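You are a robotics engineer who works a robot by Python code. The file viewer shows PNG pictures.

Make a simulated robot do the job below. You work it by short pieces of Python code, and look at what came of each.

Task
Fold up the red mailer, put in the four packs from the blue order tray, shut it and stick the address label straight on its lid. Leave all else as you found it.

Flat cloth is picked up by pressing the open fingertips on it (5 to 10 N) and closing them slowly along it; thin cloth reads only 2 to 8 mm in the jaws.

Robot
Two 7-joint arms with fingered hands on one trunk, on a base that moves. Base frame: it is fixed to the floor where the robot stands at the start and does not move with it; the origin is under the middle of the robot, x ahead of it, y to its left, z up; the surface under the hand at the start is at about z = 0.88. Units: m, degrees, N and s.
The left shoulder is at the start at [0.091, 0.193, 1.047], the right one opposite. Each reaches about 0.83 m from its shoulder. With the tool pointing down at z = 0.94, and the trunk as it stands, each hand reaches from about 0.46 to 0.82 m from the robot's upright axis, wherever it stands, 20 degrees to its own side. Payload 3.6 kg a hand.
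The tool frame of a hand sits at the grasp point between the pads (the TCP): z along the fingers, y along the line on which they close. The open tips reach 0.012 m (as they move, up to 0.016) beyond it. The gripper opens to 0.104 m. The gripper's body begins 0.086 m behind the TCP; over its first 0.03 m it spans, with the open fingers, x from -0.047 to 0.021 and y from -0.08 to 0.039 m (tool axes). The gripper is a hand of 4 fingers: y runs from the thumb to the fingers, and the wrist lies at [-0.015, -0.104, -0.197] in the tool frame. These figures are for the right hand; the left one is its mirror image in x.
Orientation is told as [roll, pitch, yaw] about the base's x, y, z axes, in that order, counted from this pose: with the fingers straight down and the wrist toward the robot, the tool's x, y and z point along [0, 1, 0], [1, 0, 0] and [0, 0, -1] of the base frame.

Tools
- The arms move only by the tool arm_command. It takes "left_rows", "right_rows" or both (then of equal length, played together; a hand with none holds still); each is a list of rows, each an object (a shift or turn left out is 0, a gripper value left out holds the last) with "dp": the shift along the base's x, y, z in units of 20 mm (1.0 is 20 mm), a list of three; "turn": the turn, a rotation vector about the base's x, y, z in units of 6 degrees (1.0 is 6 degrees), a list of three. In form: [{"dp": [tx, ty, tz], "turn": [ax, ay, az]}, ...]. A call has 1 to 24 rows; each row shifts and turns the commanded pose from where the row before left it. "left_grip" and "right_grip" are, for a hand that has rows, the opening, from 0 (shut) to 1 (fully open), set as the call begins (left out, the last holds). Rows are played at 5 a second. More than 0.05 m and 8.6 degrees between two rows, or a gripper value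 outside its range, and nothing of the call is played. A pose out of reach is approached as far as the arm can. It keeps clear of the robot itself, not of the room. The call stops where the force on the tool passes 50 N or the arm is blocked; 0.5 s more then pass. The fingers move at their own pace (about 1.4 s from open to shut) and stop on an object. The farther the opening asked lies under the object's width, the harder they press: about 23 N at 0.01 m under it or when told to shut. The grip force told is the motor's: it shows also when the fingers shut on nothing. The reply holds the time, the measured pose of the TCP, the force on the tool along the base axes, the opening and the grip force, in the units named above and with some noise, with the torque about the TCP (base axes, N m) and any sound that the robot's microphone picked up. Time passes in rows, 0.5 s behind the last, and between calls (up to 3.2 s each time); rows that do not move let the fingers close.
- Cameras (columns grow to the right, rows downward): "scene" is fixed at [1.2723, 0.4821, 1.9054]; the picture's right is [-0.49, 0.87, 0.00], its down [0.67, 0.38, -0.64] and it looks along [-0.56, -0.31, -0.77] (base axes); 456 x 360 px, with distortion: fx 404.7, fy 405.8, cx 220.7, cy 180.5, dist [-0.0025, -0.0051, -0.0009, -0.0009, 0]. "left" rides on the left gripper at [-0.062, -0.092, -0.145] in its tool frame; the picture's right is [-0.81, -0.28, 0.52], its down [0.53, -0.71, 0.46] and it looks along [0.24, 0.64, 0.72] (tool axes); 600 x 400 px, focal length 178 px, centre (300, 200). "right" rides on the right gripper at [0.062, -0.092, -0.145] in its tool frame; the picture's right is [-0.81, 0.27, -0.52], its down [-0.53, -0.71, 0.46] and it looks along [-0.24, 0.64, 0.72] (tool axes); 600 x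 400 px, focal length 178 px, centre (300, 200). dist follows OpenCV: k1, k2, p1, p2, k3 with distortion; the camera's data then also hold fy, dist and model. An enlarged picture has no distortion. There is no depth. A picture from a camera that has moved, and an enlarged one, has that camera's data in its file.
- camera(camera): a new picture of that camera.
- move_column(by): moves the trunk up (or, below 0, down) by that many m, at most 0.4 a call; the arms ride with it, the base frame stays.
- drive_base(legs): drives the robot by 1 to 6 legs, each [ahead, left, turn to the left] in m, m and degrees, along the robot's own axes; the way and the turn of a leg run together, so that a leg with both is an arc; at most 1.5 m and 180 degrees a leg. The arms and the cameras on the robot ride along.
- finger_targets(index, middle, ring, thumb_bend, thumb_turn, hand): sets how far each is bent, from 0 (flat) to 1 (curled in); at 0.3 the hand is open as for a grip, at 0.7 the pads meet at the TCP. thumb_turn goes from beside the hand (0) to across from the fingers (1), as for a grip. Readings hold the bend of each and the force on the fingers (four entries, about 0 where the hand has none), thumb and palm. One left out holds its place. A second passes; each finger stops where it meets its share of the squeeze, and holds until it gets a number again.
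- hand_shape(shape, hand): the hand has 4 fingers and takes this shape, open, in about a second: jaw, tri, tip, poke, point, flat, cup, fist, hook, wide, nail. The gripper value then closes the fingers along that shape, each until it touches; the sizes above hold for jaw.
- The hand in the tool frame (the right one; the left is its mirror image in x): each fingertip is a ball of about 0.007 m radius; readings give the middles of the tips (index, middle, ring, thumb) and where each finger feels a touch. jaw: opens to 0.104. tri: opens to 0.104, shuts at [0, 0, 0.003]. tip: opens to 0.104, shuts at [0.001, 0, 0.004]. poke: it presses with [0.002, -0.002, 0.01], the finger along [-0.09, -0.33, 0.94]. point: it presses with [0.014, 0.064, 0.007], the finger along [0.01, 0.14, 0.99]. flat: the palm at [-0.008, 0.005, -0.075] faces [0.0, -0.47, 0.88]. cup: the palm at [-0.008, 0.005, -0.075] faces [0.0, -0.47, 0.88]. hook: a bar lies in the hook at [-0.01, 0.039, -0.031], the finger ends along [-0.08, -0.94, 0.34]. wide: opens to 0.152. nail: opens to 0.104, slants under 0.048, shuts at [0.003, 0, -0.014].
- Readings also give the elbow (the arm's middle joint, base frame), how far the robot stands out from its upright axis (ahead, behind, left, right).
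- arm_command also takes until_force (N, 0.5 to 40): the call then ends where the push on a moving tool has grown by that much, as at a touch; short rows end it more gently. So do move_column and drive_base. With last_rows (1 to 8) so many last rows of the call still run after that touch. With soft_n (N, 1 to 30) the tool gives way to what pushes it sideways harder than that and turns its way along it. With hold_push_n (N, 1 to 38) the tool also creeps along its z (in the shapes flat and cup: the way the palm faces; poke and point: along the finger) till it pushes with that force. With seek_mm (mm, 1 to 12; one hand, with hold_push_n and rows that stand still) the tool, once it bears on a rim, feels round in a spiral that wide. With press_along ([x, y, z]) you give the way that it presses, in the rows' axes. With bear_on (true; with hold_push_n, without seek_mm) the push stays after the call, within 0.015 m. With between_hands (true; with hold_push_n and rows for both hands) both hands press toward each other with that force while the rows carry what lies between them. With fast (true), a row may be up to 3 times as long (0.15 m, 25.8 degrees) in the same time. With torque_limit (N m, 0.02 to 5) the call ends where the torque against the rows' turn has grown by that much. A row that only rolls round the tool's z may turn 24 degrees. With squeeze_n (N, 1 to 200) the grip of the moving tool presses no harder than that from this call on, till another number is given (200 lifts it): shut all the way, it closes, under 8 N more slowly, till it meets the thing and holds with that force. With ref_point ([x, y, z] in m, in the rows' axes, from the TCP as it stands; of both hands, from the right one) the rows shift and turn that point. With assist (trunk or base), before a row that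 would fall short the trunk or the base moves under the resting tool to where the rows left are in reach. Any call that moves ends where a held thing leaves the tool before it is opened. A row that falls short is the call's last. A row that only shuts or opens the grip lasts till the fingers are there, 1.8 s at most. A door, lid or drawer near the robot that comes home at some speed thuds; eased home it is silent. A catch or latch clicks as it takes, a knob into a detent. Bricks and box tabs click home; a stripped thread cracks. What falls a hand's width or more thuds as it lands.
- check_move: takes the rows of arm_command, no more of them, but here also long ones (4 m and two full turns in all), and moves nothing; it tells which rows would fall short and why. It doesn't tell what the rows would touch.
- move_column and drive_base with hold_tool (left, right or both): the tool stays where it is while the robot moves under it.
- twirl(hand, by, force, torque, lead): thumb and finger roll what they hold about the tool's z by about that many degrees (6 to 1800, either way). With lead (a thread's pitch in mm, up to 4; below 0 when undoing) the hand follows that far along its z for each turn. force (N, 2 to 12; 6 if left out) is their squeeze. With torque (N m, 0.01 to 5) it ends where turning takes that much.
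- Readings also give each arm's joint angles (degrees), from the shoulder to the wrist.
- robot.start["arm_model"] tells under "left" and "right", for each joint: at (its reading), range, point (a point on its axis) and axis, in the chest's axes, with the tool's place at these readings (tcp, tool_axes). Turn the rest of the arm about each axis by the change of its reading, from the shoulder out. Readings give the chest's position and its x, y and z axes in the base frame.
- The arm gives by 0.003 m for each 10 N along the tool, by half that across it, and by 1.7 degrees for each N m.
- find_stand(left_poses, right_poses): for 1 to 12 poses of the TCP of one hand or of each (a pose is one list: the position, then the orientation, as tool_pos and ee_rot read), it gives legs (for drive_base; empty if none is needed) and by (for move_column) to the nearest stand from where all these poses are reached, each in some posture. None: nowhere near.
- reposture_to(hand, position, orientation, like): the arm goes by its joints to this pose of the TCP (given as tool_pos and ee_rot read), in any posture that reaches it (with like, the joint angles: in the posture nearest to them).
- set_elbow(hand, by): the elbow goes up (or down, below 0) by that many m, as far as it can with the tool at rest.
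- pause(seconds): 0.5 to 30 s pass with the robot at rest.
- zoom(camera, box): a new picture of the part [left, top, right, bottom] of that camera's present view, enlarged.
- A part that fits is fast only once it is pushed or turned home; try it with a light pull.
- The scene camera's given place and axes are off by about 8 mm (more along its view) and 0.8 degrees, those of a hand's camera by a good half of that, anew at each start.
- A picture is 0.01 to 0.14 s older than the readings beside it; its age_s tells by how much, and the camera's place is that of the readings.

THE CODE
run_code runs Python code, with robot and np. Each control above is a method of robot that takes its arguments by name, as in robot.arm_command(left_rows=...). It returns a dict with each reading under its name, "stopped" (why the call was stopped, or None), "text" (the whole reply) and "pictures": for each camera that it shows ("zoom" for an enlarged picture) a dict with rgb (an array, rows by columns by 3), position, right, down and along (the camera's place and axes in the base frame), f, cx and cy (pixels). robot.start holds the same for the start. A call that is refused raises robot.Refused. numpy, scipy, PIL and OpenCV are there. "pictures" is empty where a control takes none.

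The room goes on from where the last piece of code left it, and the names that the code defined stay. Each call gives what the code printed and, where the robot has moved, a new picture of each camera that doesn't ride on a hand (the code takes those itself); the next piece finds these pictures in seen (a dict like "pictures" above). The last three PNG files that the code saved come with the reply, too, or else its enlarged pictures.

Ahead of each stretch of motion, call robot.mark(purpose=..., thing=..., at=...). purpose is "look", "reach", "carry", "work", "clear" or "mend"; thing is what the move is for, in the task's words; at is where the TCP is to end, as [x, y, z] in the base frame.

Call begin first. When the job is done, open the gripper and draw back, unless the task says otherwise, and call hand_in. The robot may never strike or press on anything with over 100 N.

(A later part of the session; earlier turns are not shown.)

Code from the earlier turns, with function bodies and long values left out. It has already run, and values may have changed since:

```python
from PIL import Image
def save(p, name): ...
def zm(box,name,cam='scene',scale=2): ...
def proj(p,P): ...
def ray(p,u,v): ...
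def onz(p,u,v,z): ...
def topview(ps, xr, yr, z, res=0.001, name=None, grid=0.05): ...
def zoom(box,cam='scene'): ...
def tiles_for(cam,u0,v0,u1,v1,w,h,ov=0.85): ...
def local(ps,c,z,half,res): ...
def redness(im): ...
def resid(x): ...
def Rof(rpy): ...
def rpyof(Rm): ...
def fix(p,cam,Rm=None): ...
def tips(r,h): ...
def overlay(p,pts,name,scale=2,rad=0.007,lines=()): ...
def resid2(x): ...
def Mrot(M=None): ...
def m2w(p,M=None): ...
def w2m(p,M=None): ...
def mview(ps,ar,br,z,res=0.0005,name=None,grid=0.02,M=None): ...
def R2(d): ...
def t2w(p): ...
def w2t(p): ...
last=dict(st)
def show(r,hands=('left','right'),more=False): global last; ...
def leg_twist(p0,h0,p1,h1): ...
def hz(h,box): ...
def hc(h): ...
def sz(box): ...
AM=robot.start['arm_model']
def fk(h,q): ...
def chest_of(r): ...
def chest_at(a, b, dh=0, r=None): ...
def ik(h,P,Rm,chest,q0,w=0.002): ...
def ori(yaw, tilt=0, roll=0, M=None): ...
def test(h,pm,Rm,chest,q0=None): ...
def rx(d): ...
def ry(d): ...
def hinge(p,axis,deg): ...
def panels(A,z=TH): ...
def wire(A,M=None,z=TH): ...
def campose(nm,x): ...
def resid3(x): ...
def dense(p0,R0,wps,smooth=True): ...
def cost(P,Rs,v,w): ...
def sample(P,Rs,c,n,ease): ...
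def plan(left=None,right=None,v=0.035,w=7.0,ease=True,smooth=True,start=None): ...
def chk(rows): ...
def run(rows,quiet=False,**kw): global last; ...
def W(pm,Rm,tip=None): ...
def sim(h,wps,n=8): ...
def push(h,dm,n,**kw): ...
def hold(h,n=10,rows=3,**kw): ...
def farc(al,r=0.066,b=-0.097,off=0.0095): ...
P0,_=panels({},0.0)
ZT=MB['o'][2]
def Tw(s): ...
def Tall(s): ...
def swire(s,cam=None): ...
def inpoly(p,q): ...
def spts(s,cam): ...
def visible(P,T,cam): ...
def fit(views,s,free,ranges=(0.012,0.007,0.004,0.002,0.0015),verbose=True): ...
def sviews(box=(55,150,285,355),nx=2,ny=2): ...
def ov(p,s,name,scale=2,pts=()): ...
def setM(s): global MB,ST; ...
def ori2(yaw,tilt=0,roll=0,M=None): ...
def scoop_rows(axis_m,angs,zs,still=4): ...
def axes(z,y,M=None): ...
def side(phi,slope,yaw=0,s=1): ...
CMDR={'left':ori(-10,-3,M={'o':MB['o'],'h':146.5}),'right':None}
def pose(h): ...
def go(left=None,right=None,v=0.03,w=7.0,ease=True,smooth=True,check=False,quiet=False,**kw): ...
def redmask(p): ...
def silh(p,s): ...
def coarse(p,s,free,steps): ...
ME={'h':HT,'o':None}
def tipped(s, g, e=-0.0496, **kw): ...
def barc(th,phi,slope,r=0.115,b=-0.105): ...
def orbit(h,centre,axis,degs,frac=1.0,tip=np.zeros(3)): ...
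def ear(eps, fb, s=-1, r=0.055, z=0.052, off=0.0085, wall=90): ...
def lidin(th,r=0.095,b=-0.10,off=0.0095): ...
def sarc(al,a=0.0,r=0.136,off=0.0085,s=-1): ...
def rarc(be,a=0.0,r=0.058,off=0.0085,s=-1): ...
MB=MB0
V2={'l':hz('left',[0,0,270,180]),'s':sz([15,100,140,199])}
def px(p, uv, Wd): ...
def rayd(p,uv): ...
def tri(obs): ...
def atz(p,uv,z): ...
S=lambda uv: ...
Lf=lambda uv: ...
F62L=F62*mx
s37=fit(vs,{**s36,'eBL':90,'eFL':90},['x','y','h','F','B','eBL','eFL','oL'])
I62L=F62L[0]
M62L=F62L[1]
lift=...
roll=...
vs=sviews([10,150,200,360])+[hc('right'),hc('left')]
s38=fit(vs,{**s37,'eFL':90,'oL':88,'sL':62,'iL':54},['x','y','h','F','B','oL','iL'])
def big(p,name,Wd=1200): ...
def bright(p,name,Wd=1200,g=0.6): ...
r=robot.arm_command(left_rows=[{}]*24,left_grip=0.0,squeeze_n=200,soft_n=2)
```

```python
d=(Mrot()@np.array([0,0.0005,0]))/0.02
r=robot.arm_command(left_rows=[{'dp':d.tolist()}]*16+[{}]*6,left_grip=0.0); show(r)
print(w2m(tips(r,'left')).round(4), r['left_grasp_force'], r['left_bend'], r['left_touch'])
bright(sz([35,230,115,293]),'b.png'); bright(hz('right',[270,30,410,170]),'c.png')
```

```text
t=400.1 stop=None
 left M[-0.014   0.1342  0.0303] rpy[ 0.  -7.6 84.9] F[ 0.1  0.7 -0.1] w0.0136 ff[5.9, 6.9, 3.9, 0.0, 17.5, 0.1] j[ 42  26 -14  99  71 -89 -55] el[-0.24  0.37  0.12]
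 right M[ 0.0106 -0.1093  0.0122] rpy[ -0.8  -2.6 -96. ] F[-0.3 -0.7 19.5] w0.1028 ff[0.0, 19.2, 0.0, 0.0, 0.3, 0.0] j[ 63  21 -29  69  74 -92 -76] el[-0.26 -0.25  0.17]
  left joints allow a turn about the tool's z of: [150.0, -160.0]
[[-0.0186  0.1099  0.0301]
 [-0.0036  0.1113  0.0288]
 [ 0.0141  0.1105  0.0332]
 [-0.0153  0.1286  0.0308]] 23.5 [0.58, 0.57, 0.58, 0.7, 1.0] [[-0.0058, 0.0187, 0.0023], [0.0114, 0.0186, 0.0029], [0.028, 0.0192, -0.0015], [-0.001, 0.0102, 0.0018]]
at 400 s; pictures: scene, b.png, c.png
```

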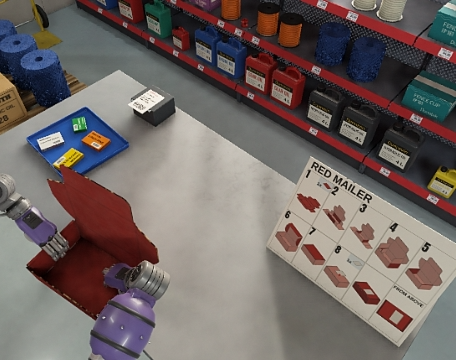

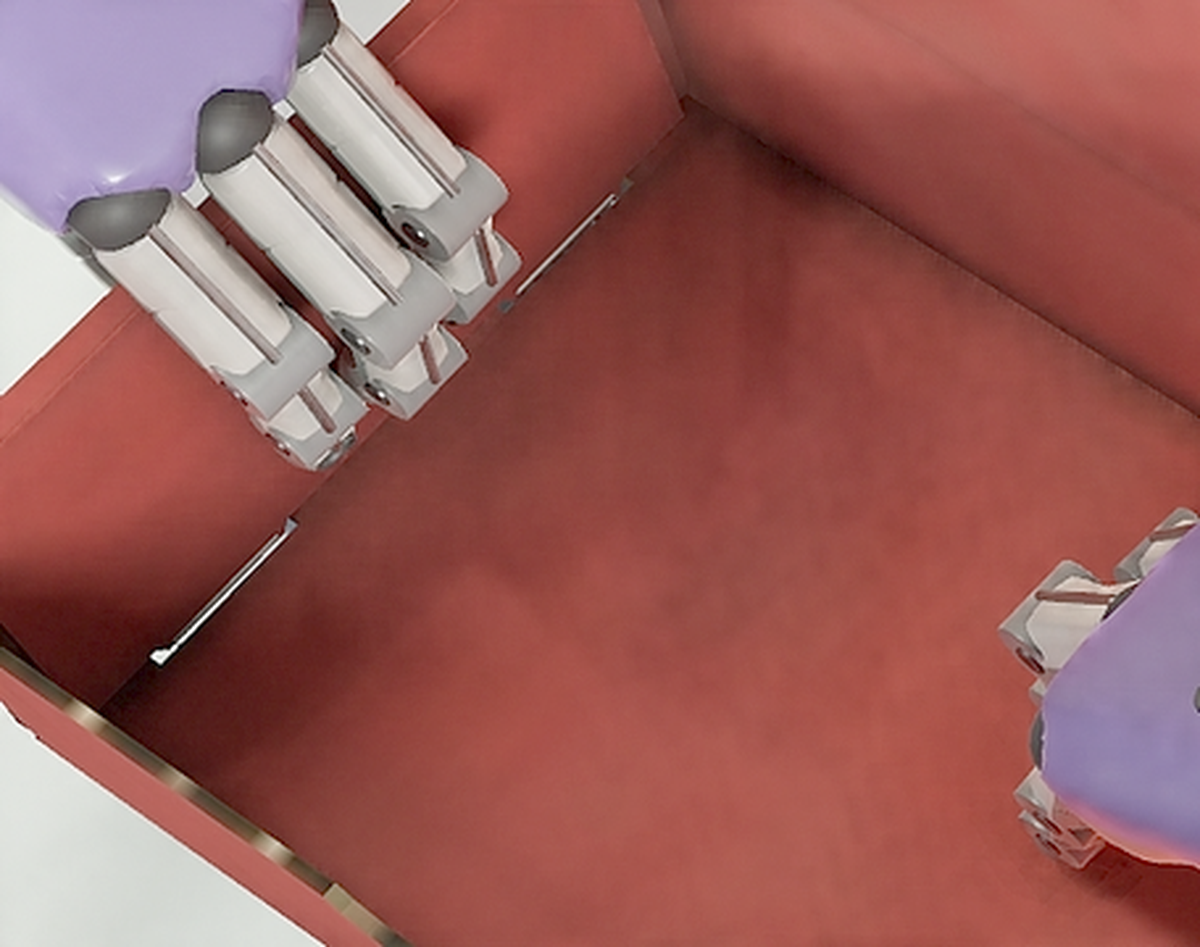

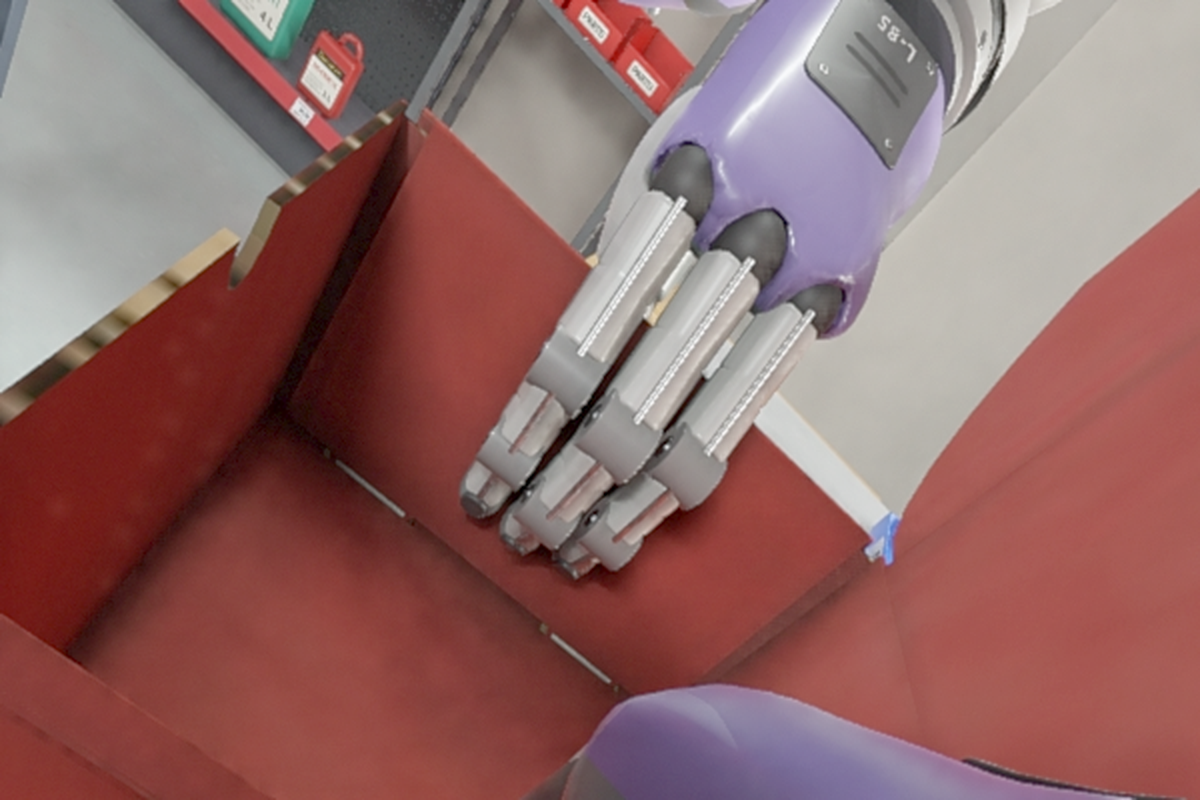

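```python
robot.mark(purpose='work',thing='left side wall, pressed down into its slots',at=m2w([-0.014,0.134,0.027]).tolist())
r=robot.arm_command(left_rows=[{}]*8,hold_push_n=14,press_along=[0,0,-1]); show(r)
print(w2m(tips(r,'left')).round(4), r['left_grasp_force'], r['left_bend'], r['left_touch'])
bright(sz([35,230,115,293]),'b.png'); bright(hz('right',[270,30,410,170]),'c.png')
```

```text
t=401.8 stop=None
 left M[-0.0134  0.1336  0.027 ] rpy[ 0.4 -8.4 84.6] F[-0.7  4.3 14.9] w0.0136 ff[8.0, 7.9, 4.3, 0.0, 23.7, 0.0] j[ 42  26 -14  98  71 -88 -56] el[-0.25  0.38  0.12]
 right M[ 0.0097 -0.108   0.0112] rpy[ -0.8  -2.5 -96.1] F[ 1.4  0.5 18.5] w0.1031 ff[0.1, 18.2, 0.1, 0.0, 0.3, 0.1] j[ 63  21 -29  69  74 -92 -76] el[-0.26 -0.25  0.17]
  left joints allow a turn about the tool's z of: [150.0, -160.0] | heard: click, click
[[-0.0182  0.1093  0.0272]
 [-0.0032  0.1105  0.0259]
 [ 0.014   0.1094  0.0323]
 [-0.0148  0.128   0.0275]] 22.8 [0.58, 0.58, 0.58, 0.7, 1.0] [[-0.0045, 0.0194, 0.0018], [0.011, 0.0189, 0.0036], [0.028, 0.0193, -0.0008], [-0.0007, 0.0093, 0.002]]
at 402 s; pictures: scene, b.png, c.png
```

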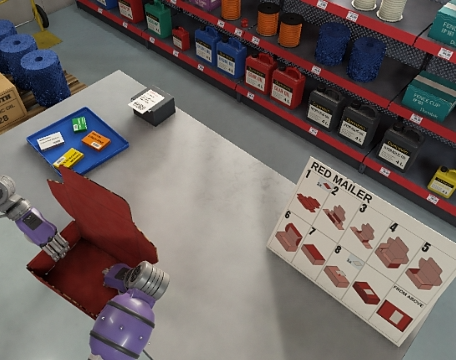

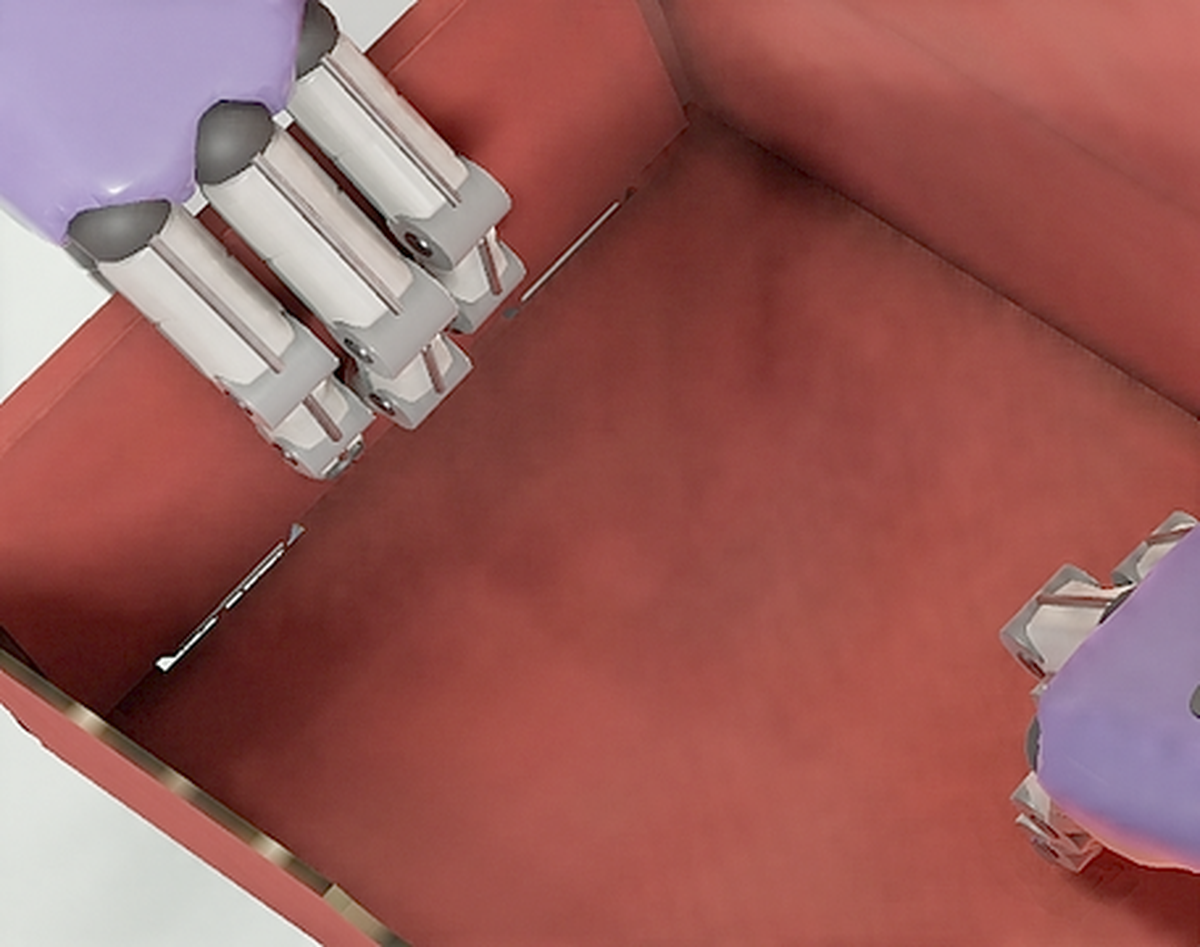

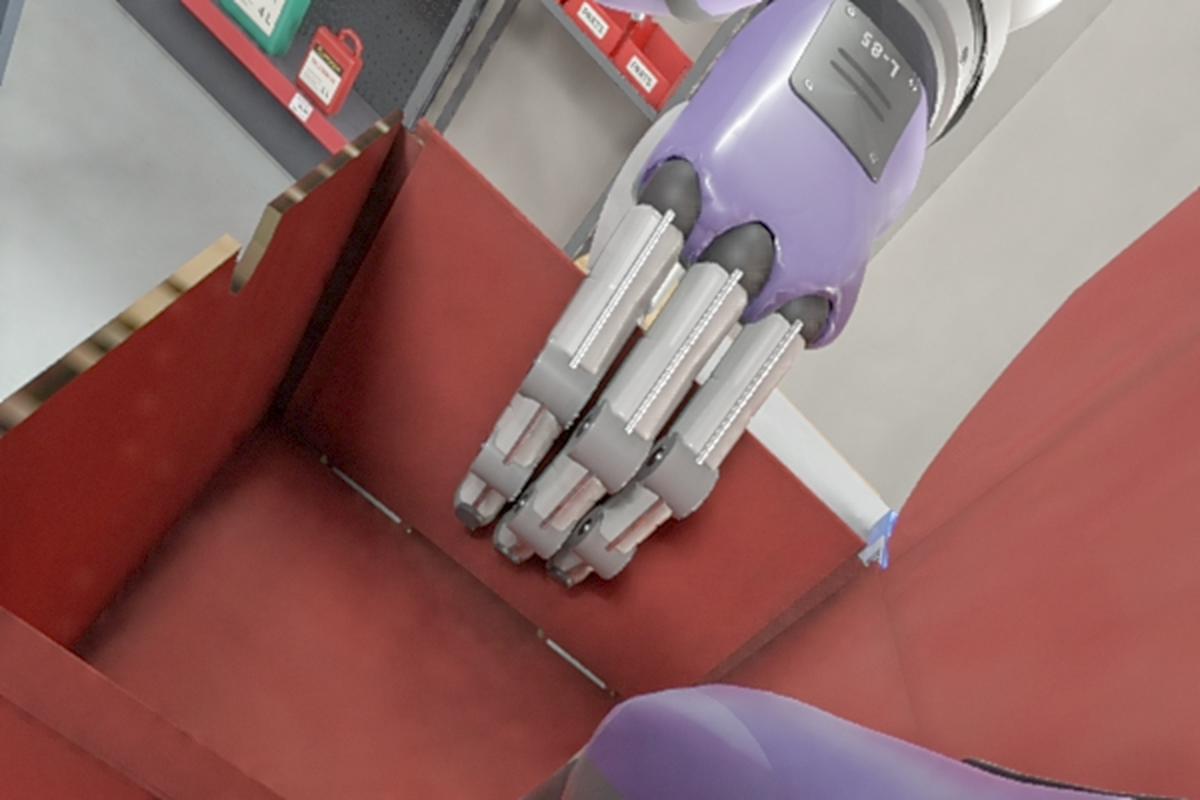

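```python
np.set_printoptions(suppress=True,linewidth=170)
corn={'yellow':([(344,582),(453,643),(625,488),(520,434)],0.0173),'orange':([(606,365),(769,451),(868,362),(712,279)],0.0171),
      'white':([(201,362),(245,457),(449,378),(403,290)],0.0150),'green':([(519,171),(538,287),(651,259),(630,149)],0.0160)}
PK={}
for k,(uvs,z) in corn.items():
    X=np.array([atz(*S(uv),z) for uv in uvs]); E=w2m(X,ME); c=E.mean(0)
    e1=(E[1]-E[0]+E[2]-E[3])/2; e2=(E[3]-E[0]+E[2]-E[1])/2
    if np.linalg.norm(e1)>np.linalg.norm(e2): e1,e2=e2,e1
    ang=np.degrees(np.arctan2(e1[1],e1[0])); ang2=np.degrees(np.arctan2(e2[1],e2[0]))
    wr=lambda a:(a+110)%180-110
    PK[k]=dict(c=X.mean(0),w=np.linalg.norm(e1),l=np.linalg.norm(e2),yaw=wr(ang),top=z)
    print(k,'centre ME',c.round(4),'width %.4f dir %.1f; length %.4f dir %.1f'%(np.linalg.norm(e1),wr(ang),np.linalg.norm(e2),wr(ang2)))
for uv in [(478,740),(105,350),(645,62),(1033,392)]: print('tray',w2m(atz(*S(uv),0.018),ME).round(3))
for k in ('lid','dR','tuck','B','F'): print(k,P0[k].round(4)[:,:2].tolist())
b=last['robot x, y, heading']; print('robot in ME',w2m([b[0],b[1],ZT],ME))
V2['sl']=sz([115,75,185,130]); big(V2['sl'],'a.png',1140)
V2['ll']=V2['l']
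```

```text
yellow centre ME [0.1869 0.3924 0.0173] width 0.0552 dir -79.1; length 0.0898 dir 11.5
orange centre ME [0.3054 0.3983 0.0171] width 0.0570 dir 10.5; length 0.0850 dir -80.4
white centre ME [0.1946 0.515  0.015 ] width 0.0590 dir -105.6; length 0.0795 dir -15.8
green centre ME [0.3144 0.5145 0.016 ] width 0.0445 dir -27.8; length 0.0709 dir 61.7
tray [0.128 0.309 0.018]
tray [0.142 0.585 0.018]
tray [0.386 0.573 0.018]
tray [0.373 0.301 0.018]
lid [[0.163, -0.115], [0.323, -0.115], [0.323, 0.115], [0.163, 0.115]]
dR [[0.166, -0.115], [0.168, -0.127], [0.173, -0.138], [0.182, -0.15], [0.195, -0.162], [0.212, -0.174], [0.233, -0.187], [0.291, -0.187], [0.316, -0.115]]
tuck [[0.323, -0.11], [0.376, -0.11], [0.391, -0.104], [0.3975, -0.089], [0.3975, 0.089], [0.391, 0.104], [0.376, 0.11], [0.323, 0.11]]
B [[0.0823, -0.1228], [0.163, -0.1228], [0.163, 0.1228], [0.0823, 0.1228]]
F [[-0.0813, -0.1228], [-0.1615, -0.1228], [-0.1615, 0.1228], [-0.0813, 0.1228]]
robot in ME [-0.50457244 -0.00876873  0.        ]
at 402 s; pictures: a.png
```

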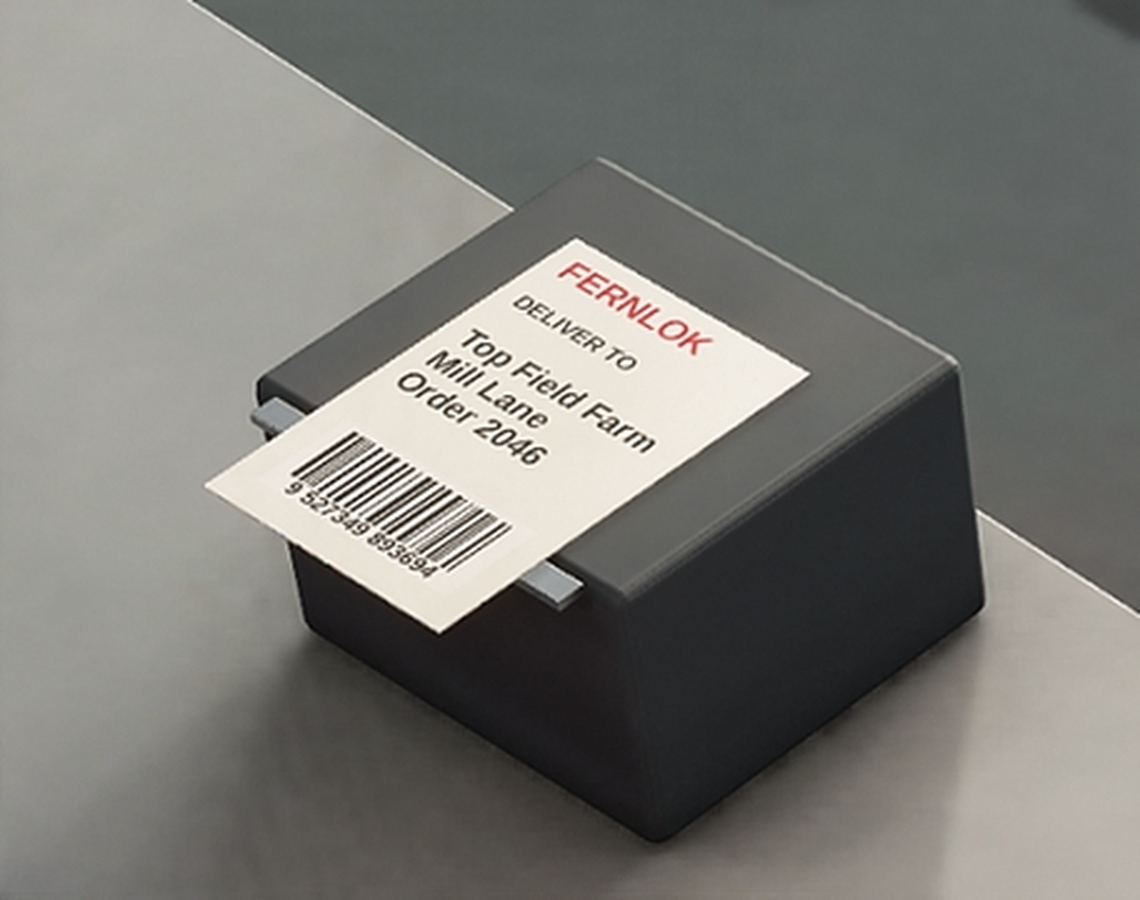

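```python
SL=lambda uv:(V2['sl'],px(V2['sl'],uv,1140))
for a_,b_ in [((204,487),(953,157)),((439,632),(1120,338)),((809,373),(1136,335))]:
    X,e=tri([SL(a_),Lf(b_)]); print(w2m(X,ME).round(4),e)
lab=np.array([atz(*SL(uv),0.081) for uv in [(204,487),(439,632),(809,373),(576,238)]]); print(w2m(lab,ME).round(4))
MBk=dict(MB)
MB=dict(ME); ch=chest_at(-0.335,0.13,dh=0)
print('shoulder',w2m(ch[0]+ch[1]@np.asarray(AM['left']['point'][1])).round(3))
qL=np.asarray(last['left_joint angles'],float); qR=np.asarray(last['right_joint angles'],float)
for k,yaws in [('yellow',[-79]),('orange',[10.5]),('white',[-105.6,74.4]),('green',[-27.8])]:
    for y in yaws:
        c=w2m(PK[k]['c']); c[2]=0.014; print(k,y,end=' '); test('left',c,ori(y,0),ch,qL)
print('label'); 
for t in (55,65): test('left',[0.485,0.36,0.081],ori(0,t),ch,qL)
MB={'o':m2w([0.15,0.085,0],ME),'h':ME['h']}
print('place')
for y in (0,-90):
    for bb in (0.05,-0.05): test('left',[0,bb,0.015],ori(y,0),ch,qL)
print('tuck')
for h,q in (('left',qL),('right',qR)):
    for pm,t in [([0.10,0,0.30],20),([0.06,0,0.29],45),([0.03,0,0.235],75)]: q=test(h,pm,ori(0,t),ch,q)
print('dust')
for h,q,s_ in (('left',qL,1),('right',qR,-1)):
    for pm,y in [([0.097,0.175,0.185],0),([0.06,0.158,0.185],25),([0.04,0.122,0.19],58)]: q=test(h,np.array(pm)*[1,s_,1],side(0,0,y,s=-s_),ch,q)
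    for pm,ph in [([0.075,0.11,0.19],0),([0.0,0.11,0.13],50)]: q=test(h,np.array(pm)*[1,s_,1],side(ph,0,-15,s=-s_),ch,q)
MB=MBk
```

```text
[0.4715 0.419  0.0699] [0.0065, 0.0065]
[0.4675 0.324  0.0741] [0.0039, 0.0039]
[0.574  0.3169 0.0769] [0.0115, 0.0115]
[[0.4614 0.3977 0.081 ]
 [0.4654 0.3226 0.081 ]
 [0.5788 0.3289 0.081 ]
 [0.5751 0.4041 0.081 ]]
shoulder [-0.29   0.319  0.369]
yellow -79 left [0.187 0.392 0.014] q [ 57  33 -14  69  71 -93 -74] err 0.0000 0.0 elbow [-0.1   0.48  0.17] wrist [0.18 0.5  0.21]
orange 10.5 left [0.305 0.398 0.014] q [ 57  16  -9  72  10 -72  14] err 0.0000 0.0 elbow [-0.08  0.4   0.15] wrist [0.2  0.39 0.21]
white -105.6 left [0.195 0.515 0.014] q [  87   30  -13   11   50 -101 -131] err 0.0034 4.4 elbow [-0.03  0.47  0.29] wrist [0.22 0.6  0.22]
white 74.4 left [0.195 0.515 0.014] q [  48   19   -4   86  -16 -101   66] err 0.0000 0.0 elbow [-0.12  0.42  0.12] wrist [0.15 0.42 0.21]
green -27.8 left [0.314 0.515 0.014] q [ 82  29 -18  21  60 -62 -58] err 0.0000 0.0 elbow [-0.03  0.46  0.27] wrist [0.23 0.58 0.21]
label
left [0.485 0.36  0.081] q [ 80   7 -23  11  20  18   4] err 0.0082 2.9 elbow [-0.01  0.35  0.24] wrist [0.26 0.37 0.12]
left [0.485 0.36  0.081] q [ 78   6 -18  11  18  26   1] err 0.0147 7.3 elbow [-0.01  0.34  0.23] wrist [0.25 0.37 0.1 ]
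place
left [0.    0.05  0.015] q [ 36  -6 -27 106 -14 -90  24] err 0.0000 0.0 elbow [-0.33  0.19  0.08] wrist [-0.1   0.06  0.21]
left [ 0.    -0.05   0.015] q [ 42 -13 -38  92 -19 -89  37] err 0.0000 0.0 elbow [-0.3   0.14  0.1 ] wrist [-0.1  -0.04  0.21]
left [0.    0.05  0.015] q [ 56  11 -30  83  59 -90 -55] err 0.0000 0.0 elbow [-0.23  0.28  0.14] wrist [0.01 0.15 0.21]
left [ 0.    -0.05   0.015] q [ 60  -1 -35  74  52 -85 -50] err 0.0000 0.0 elbow [-0.22  0.21  0.15] wrist [0.01 0.05 0.21]
tuck
left [0.1 0.  0.3] q [  76  -12  -30   97  -11 -102   28] err 0.0000 0.0 elbow [-0.18  0.15  0.22] wrist [-0.07  0.02  0.45]
left [0.06 0.   0.29] q [ 60  -2 -46 118 -29 -88  38] err 0.0000 0.0 elbow [-0.22  0.2   0.15] wrist [-0.15  0.01  0.36]
left [0.03  0.    0.235] q [ 53  15 -69 113 -70 -73  77] err 0.0000 0.0 elbow [-0.26  0.29  0.12] wrist [-0.19  0.01  0.19]
right [0.1 0.  0.3] q [  72   -5  -21  106   -6 -104   20] err 0.0000 0.0 elbow [-0.18 -0.11  0.2 ] wrist [-0.07 -0.01  0.45]
right [0.06 0.   0.29] q [ 53   4 -33 127 -21 -83  28] err 0.0000 0.0 elbow [-0.25 -0.16  0.12] wrist [-0.15 -0.01  0.36]
right [0.03  0.    0.235] q [ 39  23 -52 122 -70 -58  76] err 0.0000 0.0 elbow [-0.33 -0.25  0.1 ] wrist [-0.19 -0.01  0.19]
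dust
left [0.097 0.175 0.185] q [ 45  12  11  80  88 -67  20] err 0.0000 0.0 elbow [-0.28  0.31  0.11] wrist [-0.01  0.37  0.17]
left [0.06  0.158 0.185] q [ 27  -7  16 112  58 -53  35] err 0.0000 0.0 elbow [-0.37  0.21  0.06] wrist [-0.12  0.29  0.17]
left [0.04  0.122 0.19 ] q [ 11 -23  -6 123 -17 -24  82] err 0.0000 0.0 elbow [-0.46  0.11  0.08] wrist [-0.18  0.14  0.18]
left [0.075 0.11  0.19 ] q [ 54  -3  22  75  75 -89  15] err 0.0000 0.0 elbow [-0.24  0.23  0.13] wrist [0.03 0.33 0.18]
left [0.   0.11 0.13] q [  50   -7   34   57   95 -106  -47] err 0.0000 0.0 elbow [-0.26  0.21  0.11] wrist [-0.    0.31  0.04]
right [ 0.097 -0.175  0.185] q [ 48  25   7  69 104 -69  13] err 0.0000 0.0 elbow [-0.28 -0.29  0.14] wrist [-0.01 -0.37  0.17]
right [ 0.06  -0.158  0.185] q [ 26  11  18 107  74 -49  36] err 0.0000 0.0 elbow [-0.38 -0.22  0.07] wrist [-0.12 -0.29  0.17]
right [ 0.04  -0.122  0.19 ] q [ 15 -23  11 126  17 -31  54] err 0.0000 0.0 elbow [-0.43 -0.03  0.08] wrist [-0.18 -0.14  0.18]
right [ 0.075 -0.11   0.19 ] q [ 58   6  28  66  78 -96  12] err 0.0000 0.0 elbow [-0.23 -0.2   0.14] wrist [ 0.03 -0.33  0.18]
right [ 0.   -0.11  0.13] q [  55    3   39   47   95 -113  -47] err 0.0000 0.0 elbow [-0.24 -0.18  0.13] wrist [-0.   -0.31  0.04]
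at 402 s; pictures: none, as the robot has not moved
```

```python
vs=sviews([10,150,200,360])+[hc('right'),hc('left')]
s39=fit(vs,{**s38,'oL':90,'sL':90,'iL':90,'eFL':90,'eBL':90,'F':86},['x','y','h','F','B']); setM(s39)
pL,RL=pose('left'); print(w2m(pL),w2m(last['left_tool_pos']))
tg=W([0.0,-0.1235,0.031],ori(90,6))
robot.mark(purpose='reach',thing='right side wall of the red mailer',at=tg[0].tolist())
r=go(right=[tg],left=[(pL+[0,0,0.004],RL)],v=0.012,w=3,check=True,right_grip=0.35)
r=robot.arm_command(right_rows=[{}],right_grip=0.0,squeeze_n=200); show(r)
print(w2m(tips(r,'right')).round(4), r['right_grasp_force'], r['right_bend'])
```

```text
fit: {'x': 0.9996, 'y': -0.0749, 'h': 176.5, 'F': 84.9, 'B': 85.6}
  inliers {'F': '61/81', 'base': '18/35', 'dL': '53/85', 'dR': '73/78', 'eBL': '6/24', 'eBR': '0/5', 'eFL': '15/35', 'eFR': '12/30', 'iL': '55/68', 'iR': '12/22', 'oL': '38/57', 'oR': '21/43', 'tuck': '107/110'}
[-0.01058131  0.13479863  0.02251088] [-0.01067116  0.13577667  0.02702599]
t=403.8 stop=None
 left M[-0.0079  0.1354  0.0263] rpy[ 0.1 -8.  85.2] F[1.4 0.8 5. ] w0.0099 ff[11.5, 7.6, 1.1, 0.0, 21.0, 0.1] j[ 42  26 -14  98  71 -88 -55] el[-0.24  0.38  0.12]
 right M[ 0.     -0.1267  0.0254] rpy[ -0.2   1.6 -94. ] F[0.6 0.9 0.7] w0.0367 ff[0.1, 0.0, 0.0, 0.0, 0.0, 0.0] j[ 64  24 -30  72  73 -96 -75] el[-0.27 -0.25  0.18]
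  left joints allow a turn about the tool's z of: [150.0, -160.0] | right joints allow a turn about the tool's z of: [190.0, -100.0]
t=405.5 stop=None
 left M[-0.0083  0.1352  0.0262] rpy[ 0.  -8.  85.2] F[-0.8  0.3  5.6] w0.0099 ff[12.6, 8.0, 1.5, 0.1, 21.8, 0.1] j[ 42  26 -14  98  71 -88 -55] el[-0.24  0.38  0.12]
 right M[-0.0001 -0.1264  0.0252] rpy[ -0.1   1.6 -94. ] F[ 0.8  2.2 -0.2] w0.0083 ff[1.4, 0.1, 0.2, 0.0, 0.1, 0.0] j[ 64  24 -30  72  73 -96 -75] el[-0.27 -0.25  0.18]
  right joints allow a turn about the tool's z of: [190.0, -100.0]
[[-0.0063 -0.1185  0.0201]
 [ 0.0111 -0.1142  0.0206]
 [ 0.0267 -0.1121  0.0248]
 [-0.0002 -0.1414  0.0225]] 10.3 [0.69, 0.66, 0.64, 0.65, 1.0]
at 406 s; pictures: scene, 721_zoom.png, 722_zoom.png, 723_zoom.png
```

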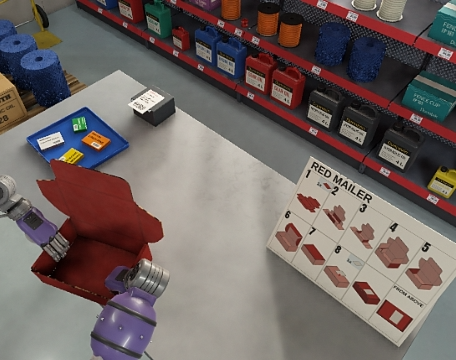

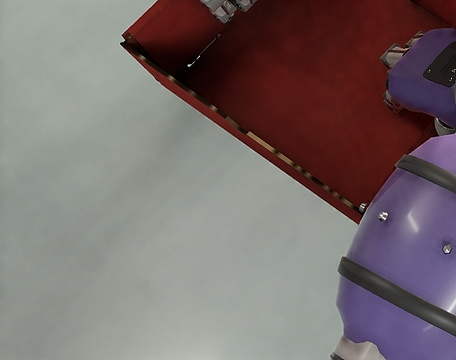

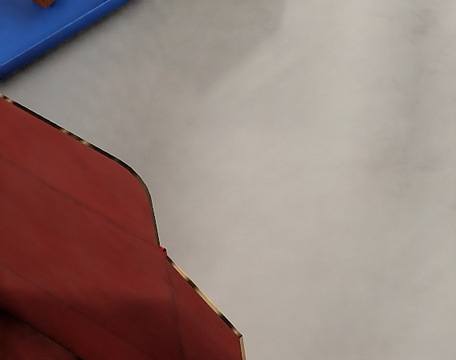

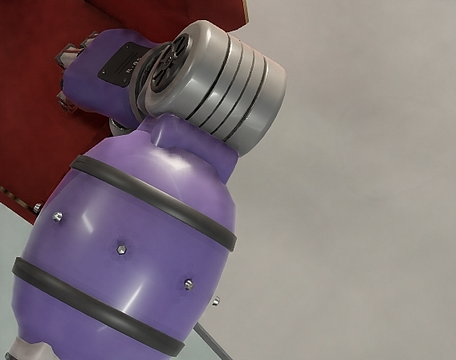

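```python
r=robot.pause(seconds=0.5); show(r)
print(w2m(tips(r,'right')).round(4), r['right_grasp_force'], r['right_bend'],r['right_touch'])
p=sz([10,150,220,360]); g=coarse(p,s39,['x','y','h','p','r','z'],[0.005,0.005,2,4,2,0.003])
vs=sviews([10,150,200,360])+[hc('right'),hc('left')]
s40=fit(vs,g,['x','y','h','z','p','r','F','B'])
ov(sz([10,150,220,340]),s40,'a.png',scale=2); ov(vs[-2],s40,'b.png'); ov(vs[-1],s40,'c.png')
```

```text
t=406.0 stop=None
 left M[-0.0082  0.1352  0.0262] rpy[ 0.  -8.  85.2] F[-0.3  1.   5.5] w0.0099 ff[11.9, 8.0, 1.5, 0.0, 21.9, 0.1] j[ 42  26 -14  98  71 -88 -55] el[-0.24  0.38  0.12]
 right M[-0.0001 -0.1269  0.025 ] rpy[ -0.2   1.6 -93.9] F[-0.3 -0.6  0.1] w0.0091 ff[5.6, 2.6, 1.5, 0.0, 10.1, 0.0] j[ 64  24 -30  72  73 -96 -75] el[-0.27 -0.25  0.18]
[[-0.0062 -0.1203  0.0229]
 [ 0.0107 -0.1164  0.0222]
 [ 0.0266 -0.1125  0.0246]
 [-0.0002 -0.1386  0.0242]] 18.5 [0.7, 0.68, 0.65, 0.66, 1.0] [[0.0046, 0.0022, 0.0022], [-0.012, 0.0062, 0.0028], [-0.0289, 0.0091, -0.0003], [0.0015, -0.0063, 0.0021]]
fit: {'x': 0.9755, 'y': -0.0747, 'h': 188.0, 'z': 0.0066, 'p': 0.7, 'r': -1.8, 'F': 85.2, 'B': 86.3}
  inliers {'F': '125/135', 'base': '8/22', 'dL': '83/86', 'dR': '79/86', 'eBL': '3/23', 'eBR': '1/10', 'eFL': '17/29', 'eFR': '5/17', 'iL': '44/51', 'iR': '4/7', 'oL': '32/53', 'oR': '26/40', 'tuck': '99/99'}
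at 406 s; pictures: scene, a.png, b.png, c.png
```

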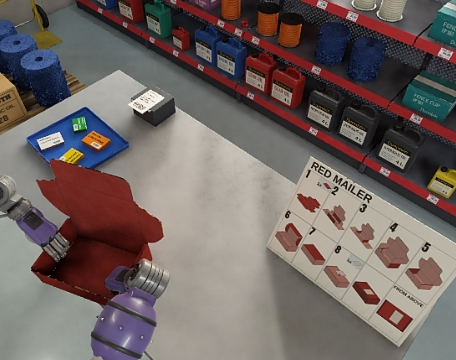

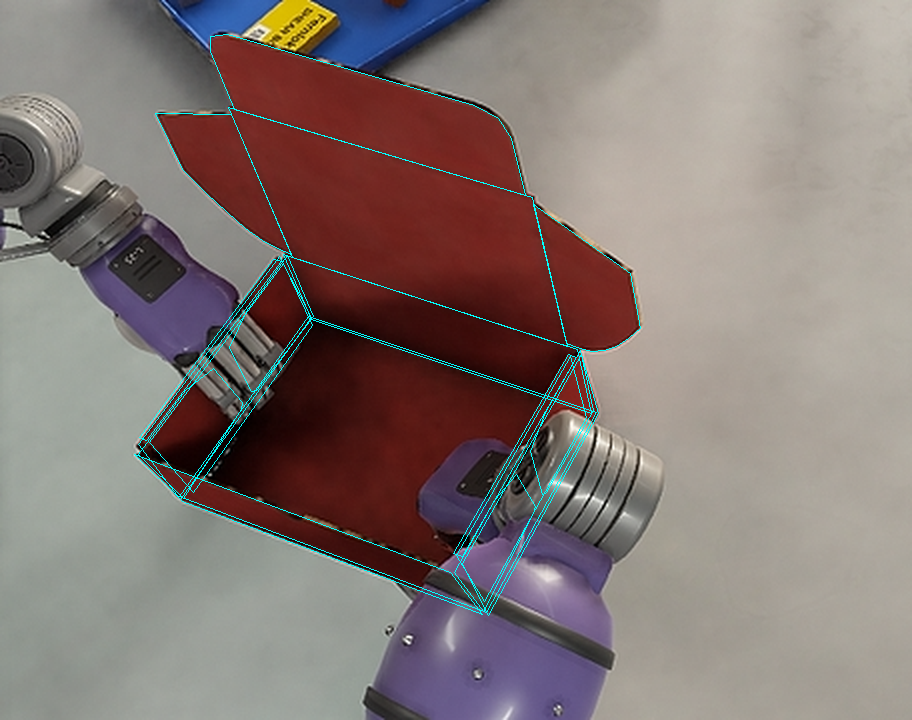

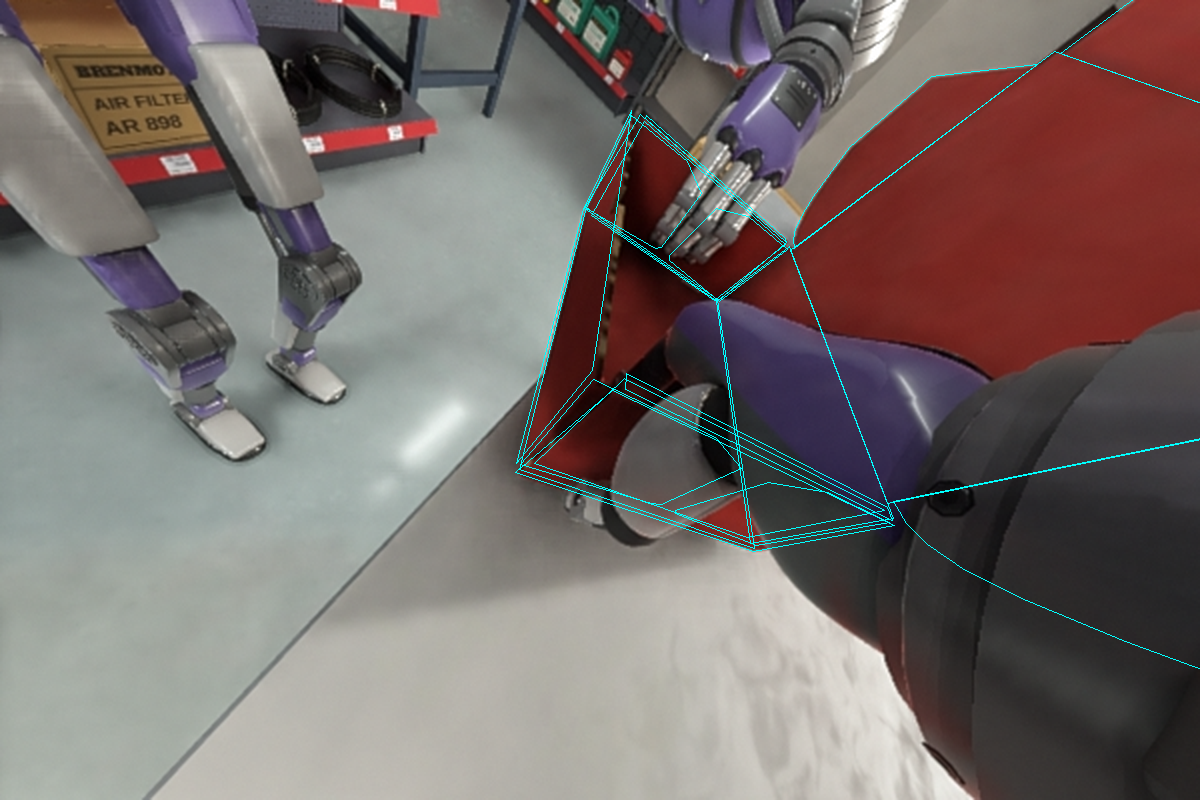

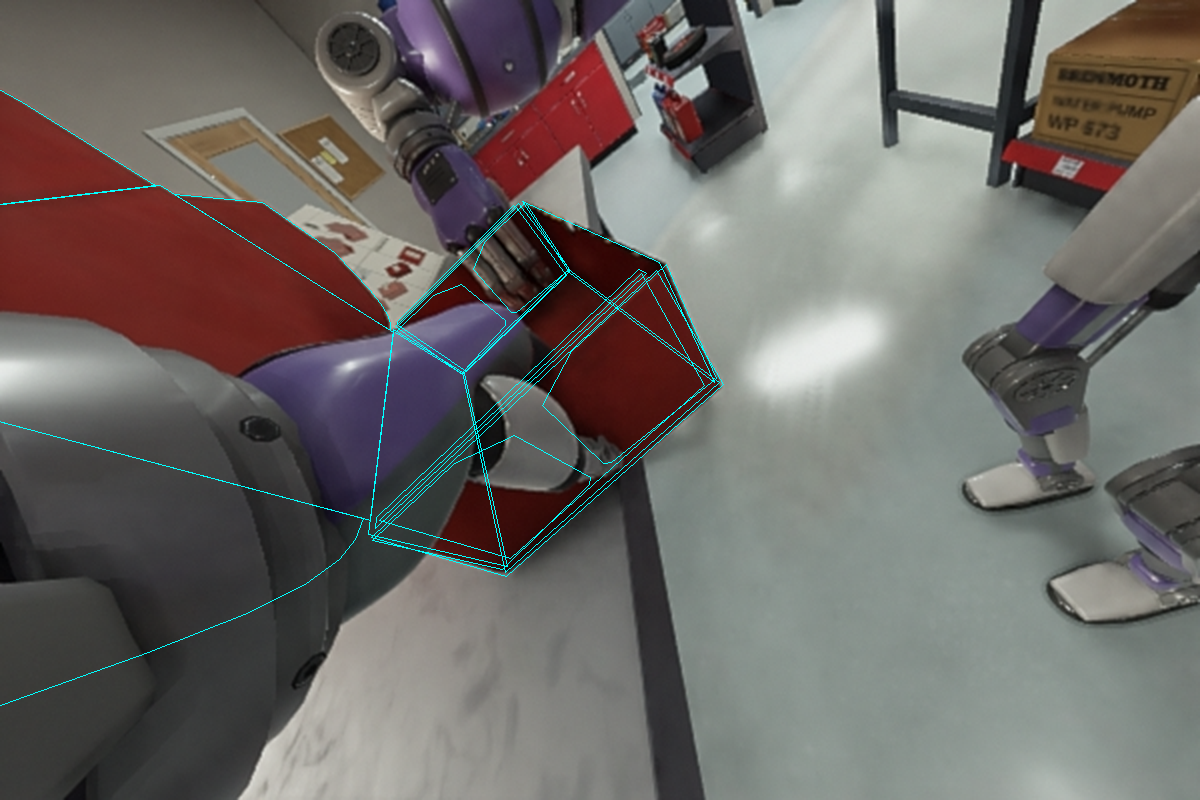

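```python
setM(s40)
cL=np.array([0,0.0145,0.002]); cR=np.array([0,0.0,0.002])
CMDR['right']=None
pL,RL=pose('left'); pR,RR=pose('right')
gL=w2m(pL+RL@cL); gR=w2m(pR+RR@cR); print(gL,gR)
b=last['robot x, y, heading']; bE=w2m([b[0],b[1],ZT],ME); print(bE)
oE=bE+[0.495,-0.055,0]; o=m2w(oE,ME); print('box now',w2m(MB['o'],ME),'->',oE)
s41={**s40,'x':o[0],'y':o[1],'h':ME['h'],'z':0.004,'r':0,'p':0}; setM(s41)
tL=W(gL+[0,0,0.0075],ori(-90,8),cL); tR=W(gR+[0,0,-0.002],ori(90,0),cR)
robot.mark(purpose='carry',thing='red mailer, squared in both hands',at=tL[0].tolist())
r=go(left=[tL],right=[tR],v=0.012,w=2,check=True)
p=sz([10,150,220,360]); g=coarse(p,s41,['x','y','h','p','r','z'],[0.003,0.003,1,3,2,0.003])
vs=sviews([10,150,200,360])+[hc('right'),hc('left')]
s41=fit(vs,g,['x','y','h','z','p','r','F','B'])
ov(sz([10,170,220,360]),s41,'a.png',scale=2)
```

```text
[-0.00824719  0.12319679  0.02460919] [-0.04931415 -0.12077064  0.02302679]
[-0.50457244 -0.00876873  0.        ]
box now [ 0.00589488 -0.01547421  0.        ] -> [-0.00957244 -0.06376873  0.        ]
t=408.1 stop=None
 left M[-0.0104  0.1395  0.0299] rpy[-0.4 -7.5 75.5] F[-1.  -2.1 -0.1] w0.0099 ff[6.6, 8.8, 5.1, 0.0, 18.8, 0.0] j[ 53  21 -21  85  72 -92 -63] el[-0.26  0.35  0.14]
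 right M[-0.0489 -0.1206  0.023 ] rpy[   0.4   -0.2 -104.2] F[2.2 2.5 0.8] w0.0061 ff[16.5, 3.5, 0.0, 0.0, 18.2, 0.1] j[ 48  34 -22  94  76 -93 -62] el[-0.3  -0.31  0.15]
  left joints allow a turn about the tool's z of: [130.0, -160.0] | right joints allow a turn about the tool's z of: [180.0, -140.0]
fit: {'x': 1.0043, 'y': -0.0315, 'h': 165.8, 'z': 0.0075, 'p': 3.1, 'r': -0.4, 'F': 84.9, 'B': 86.6}
  inliers {'F': '63/73', 'base': '7/26', 'dL': '54/95', 'dR': '67/80', 'eBL': '3/15', 'eBR': '9/25', 'eFL': '26/41', 'eFR': '9/16', 'iL': '47/62', 'iR': '7/20', 'oL': '31/44', 'oR': '63/84', 'tuck': '116/124'}
at 408 s; pictures: scene, a.png
```

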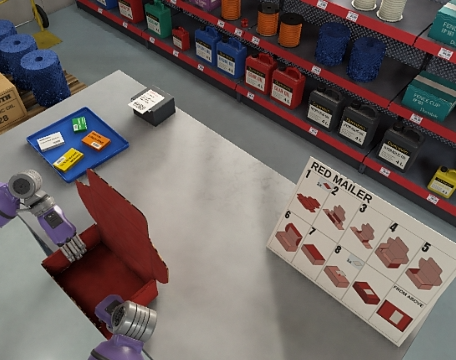

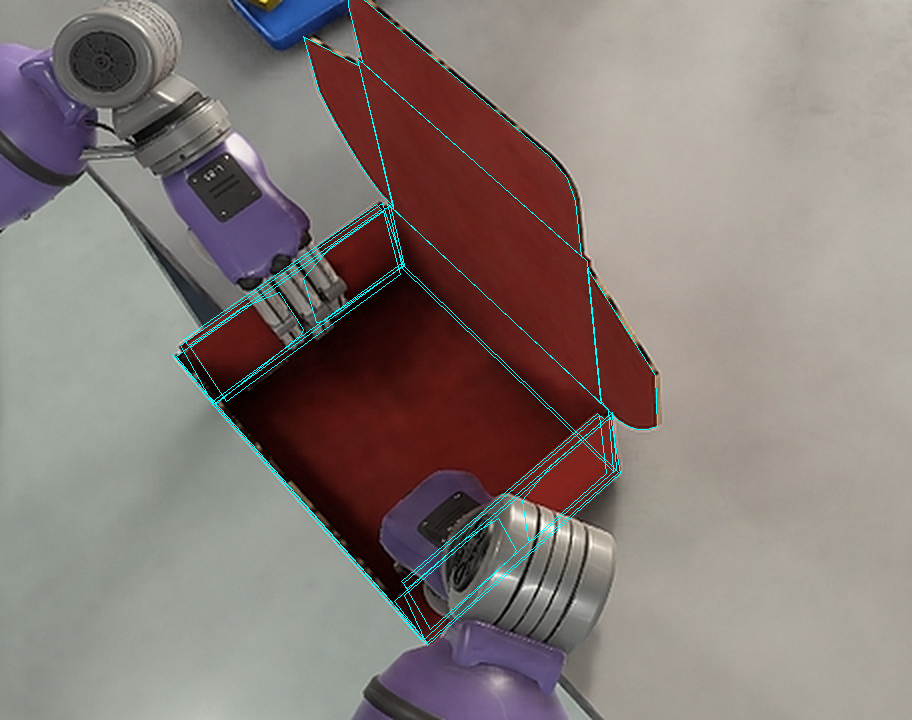

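```python
dE=np.array([0.175,0.155,0]); dW=Mrot(ME)@dE
b=last['robot x, y, heading']; leg=leg_twist(b[:2],b[2],np.array(b[:2])+dW[:2],165.8); print(leg)
robot.mark(purpose='carry',thing='red mailer, onto the table beside the tray',at=(np.asarray(last['left_tool_pos'])+dW).tolist())
r=robot.drive_base(legs=[leg]); 
b2=r['robot x, y, heading']; s42={**s41,'x':s41['x']+b2[0]-b[0],'y':s41['y']+b2[1]-b[1],'h':s41['h']+b2[2]-b[2]}; setM(s42); show(r,more=True)
print(w2m([b2[0],b2[1],ZT],ME))
p=sz([60,110,270,320]); g=coarse(p,s42,['x','y','h','p','r','z'],[0.003,0.003,1,3,2,0.003])
vs=sviews([70,110,250,310])+[hc('right'),hc('left')]
s42=fit(vs,g,['x','y','h','z','p','r','F','B'])
ov(sz([50,110,280,320]),s42,'a.png',scale=2)
```

```text
[0.17472929627240985, 0.15530527523340015, 0.20000000000001705]
t=410.8 stop=None
 left M[-0.0052  0.1455  0.0288] rpy[-0.4 -7.4 75.6] F[-1.4 -0.9  0.5] w0.0100 ff[6.8, 8.8, 4.9, 0.1, 19.3, 0.1] j[ 53  21 -21  85  72 -92 -63] el[-0.26  0.35  0.14]
 right M[-0.043  -0.1151  0.0218] rpy[   0.4   -0.2 -104.1] F[2.3 0.7 0.2] w0.0066 ff[12.0, 2.1, 0.1, 0.0, 13.2, 0.0] j[ 48  34 -22  94  76 -93 -62] el[-0.29 -0.31  0.15]
 base [1.2626, -0.3064, 165.3] chest [1.2328, -0.301, 1.2563] [-0.3247, 0.084, 0.9421] trunk [-0.476, 0.061] out [0.549, 0.26, 0.364, 0.434]
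[-0.32930049  0.13873366  0.        ]
fit: {'x': 0.7918, 'y': -0.1383, 'h': 166.5, 'z': 0.0049, 'p': 2.5, 'r': -0.4, 'F': 85.3, 'B': 86.0}
  inliers {'F': '84/112', 'base': '6/15', 'dL': '53/84', 'dR': '95/114', 'eBL': '3/14', 'eBR': '14/32', 'eFL': '28/52', 'eFR': '8/18', 'iL': '38/44', 'iR': '12/29', 'oL': '40/58', 'oR': '29/53', 'tuck': '91/96'}
at 411 s; pictures: scene, a.png
```

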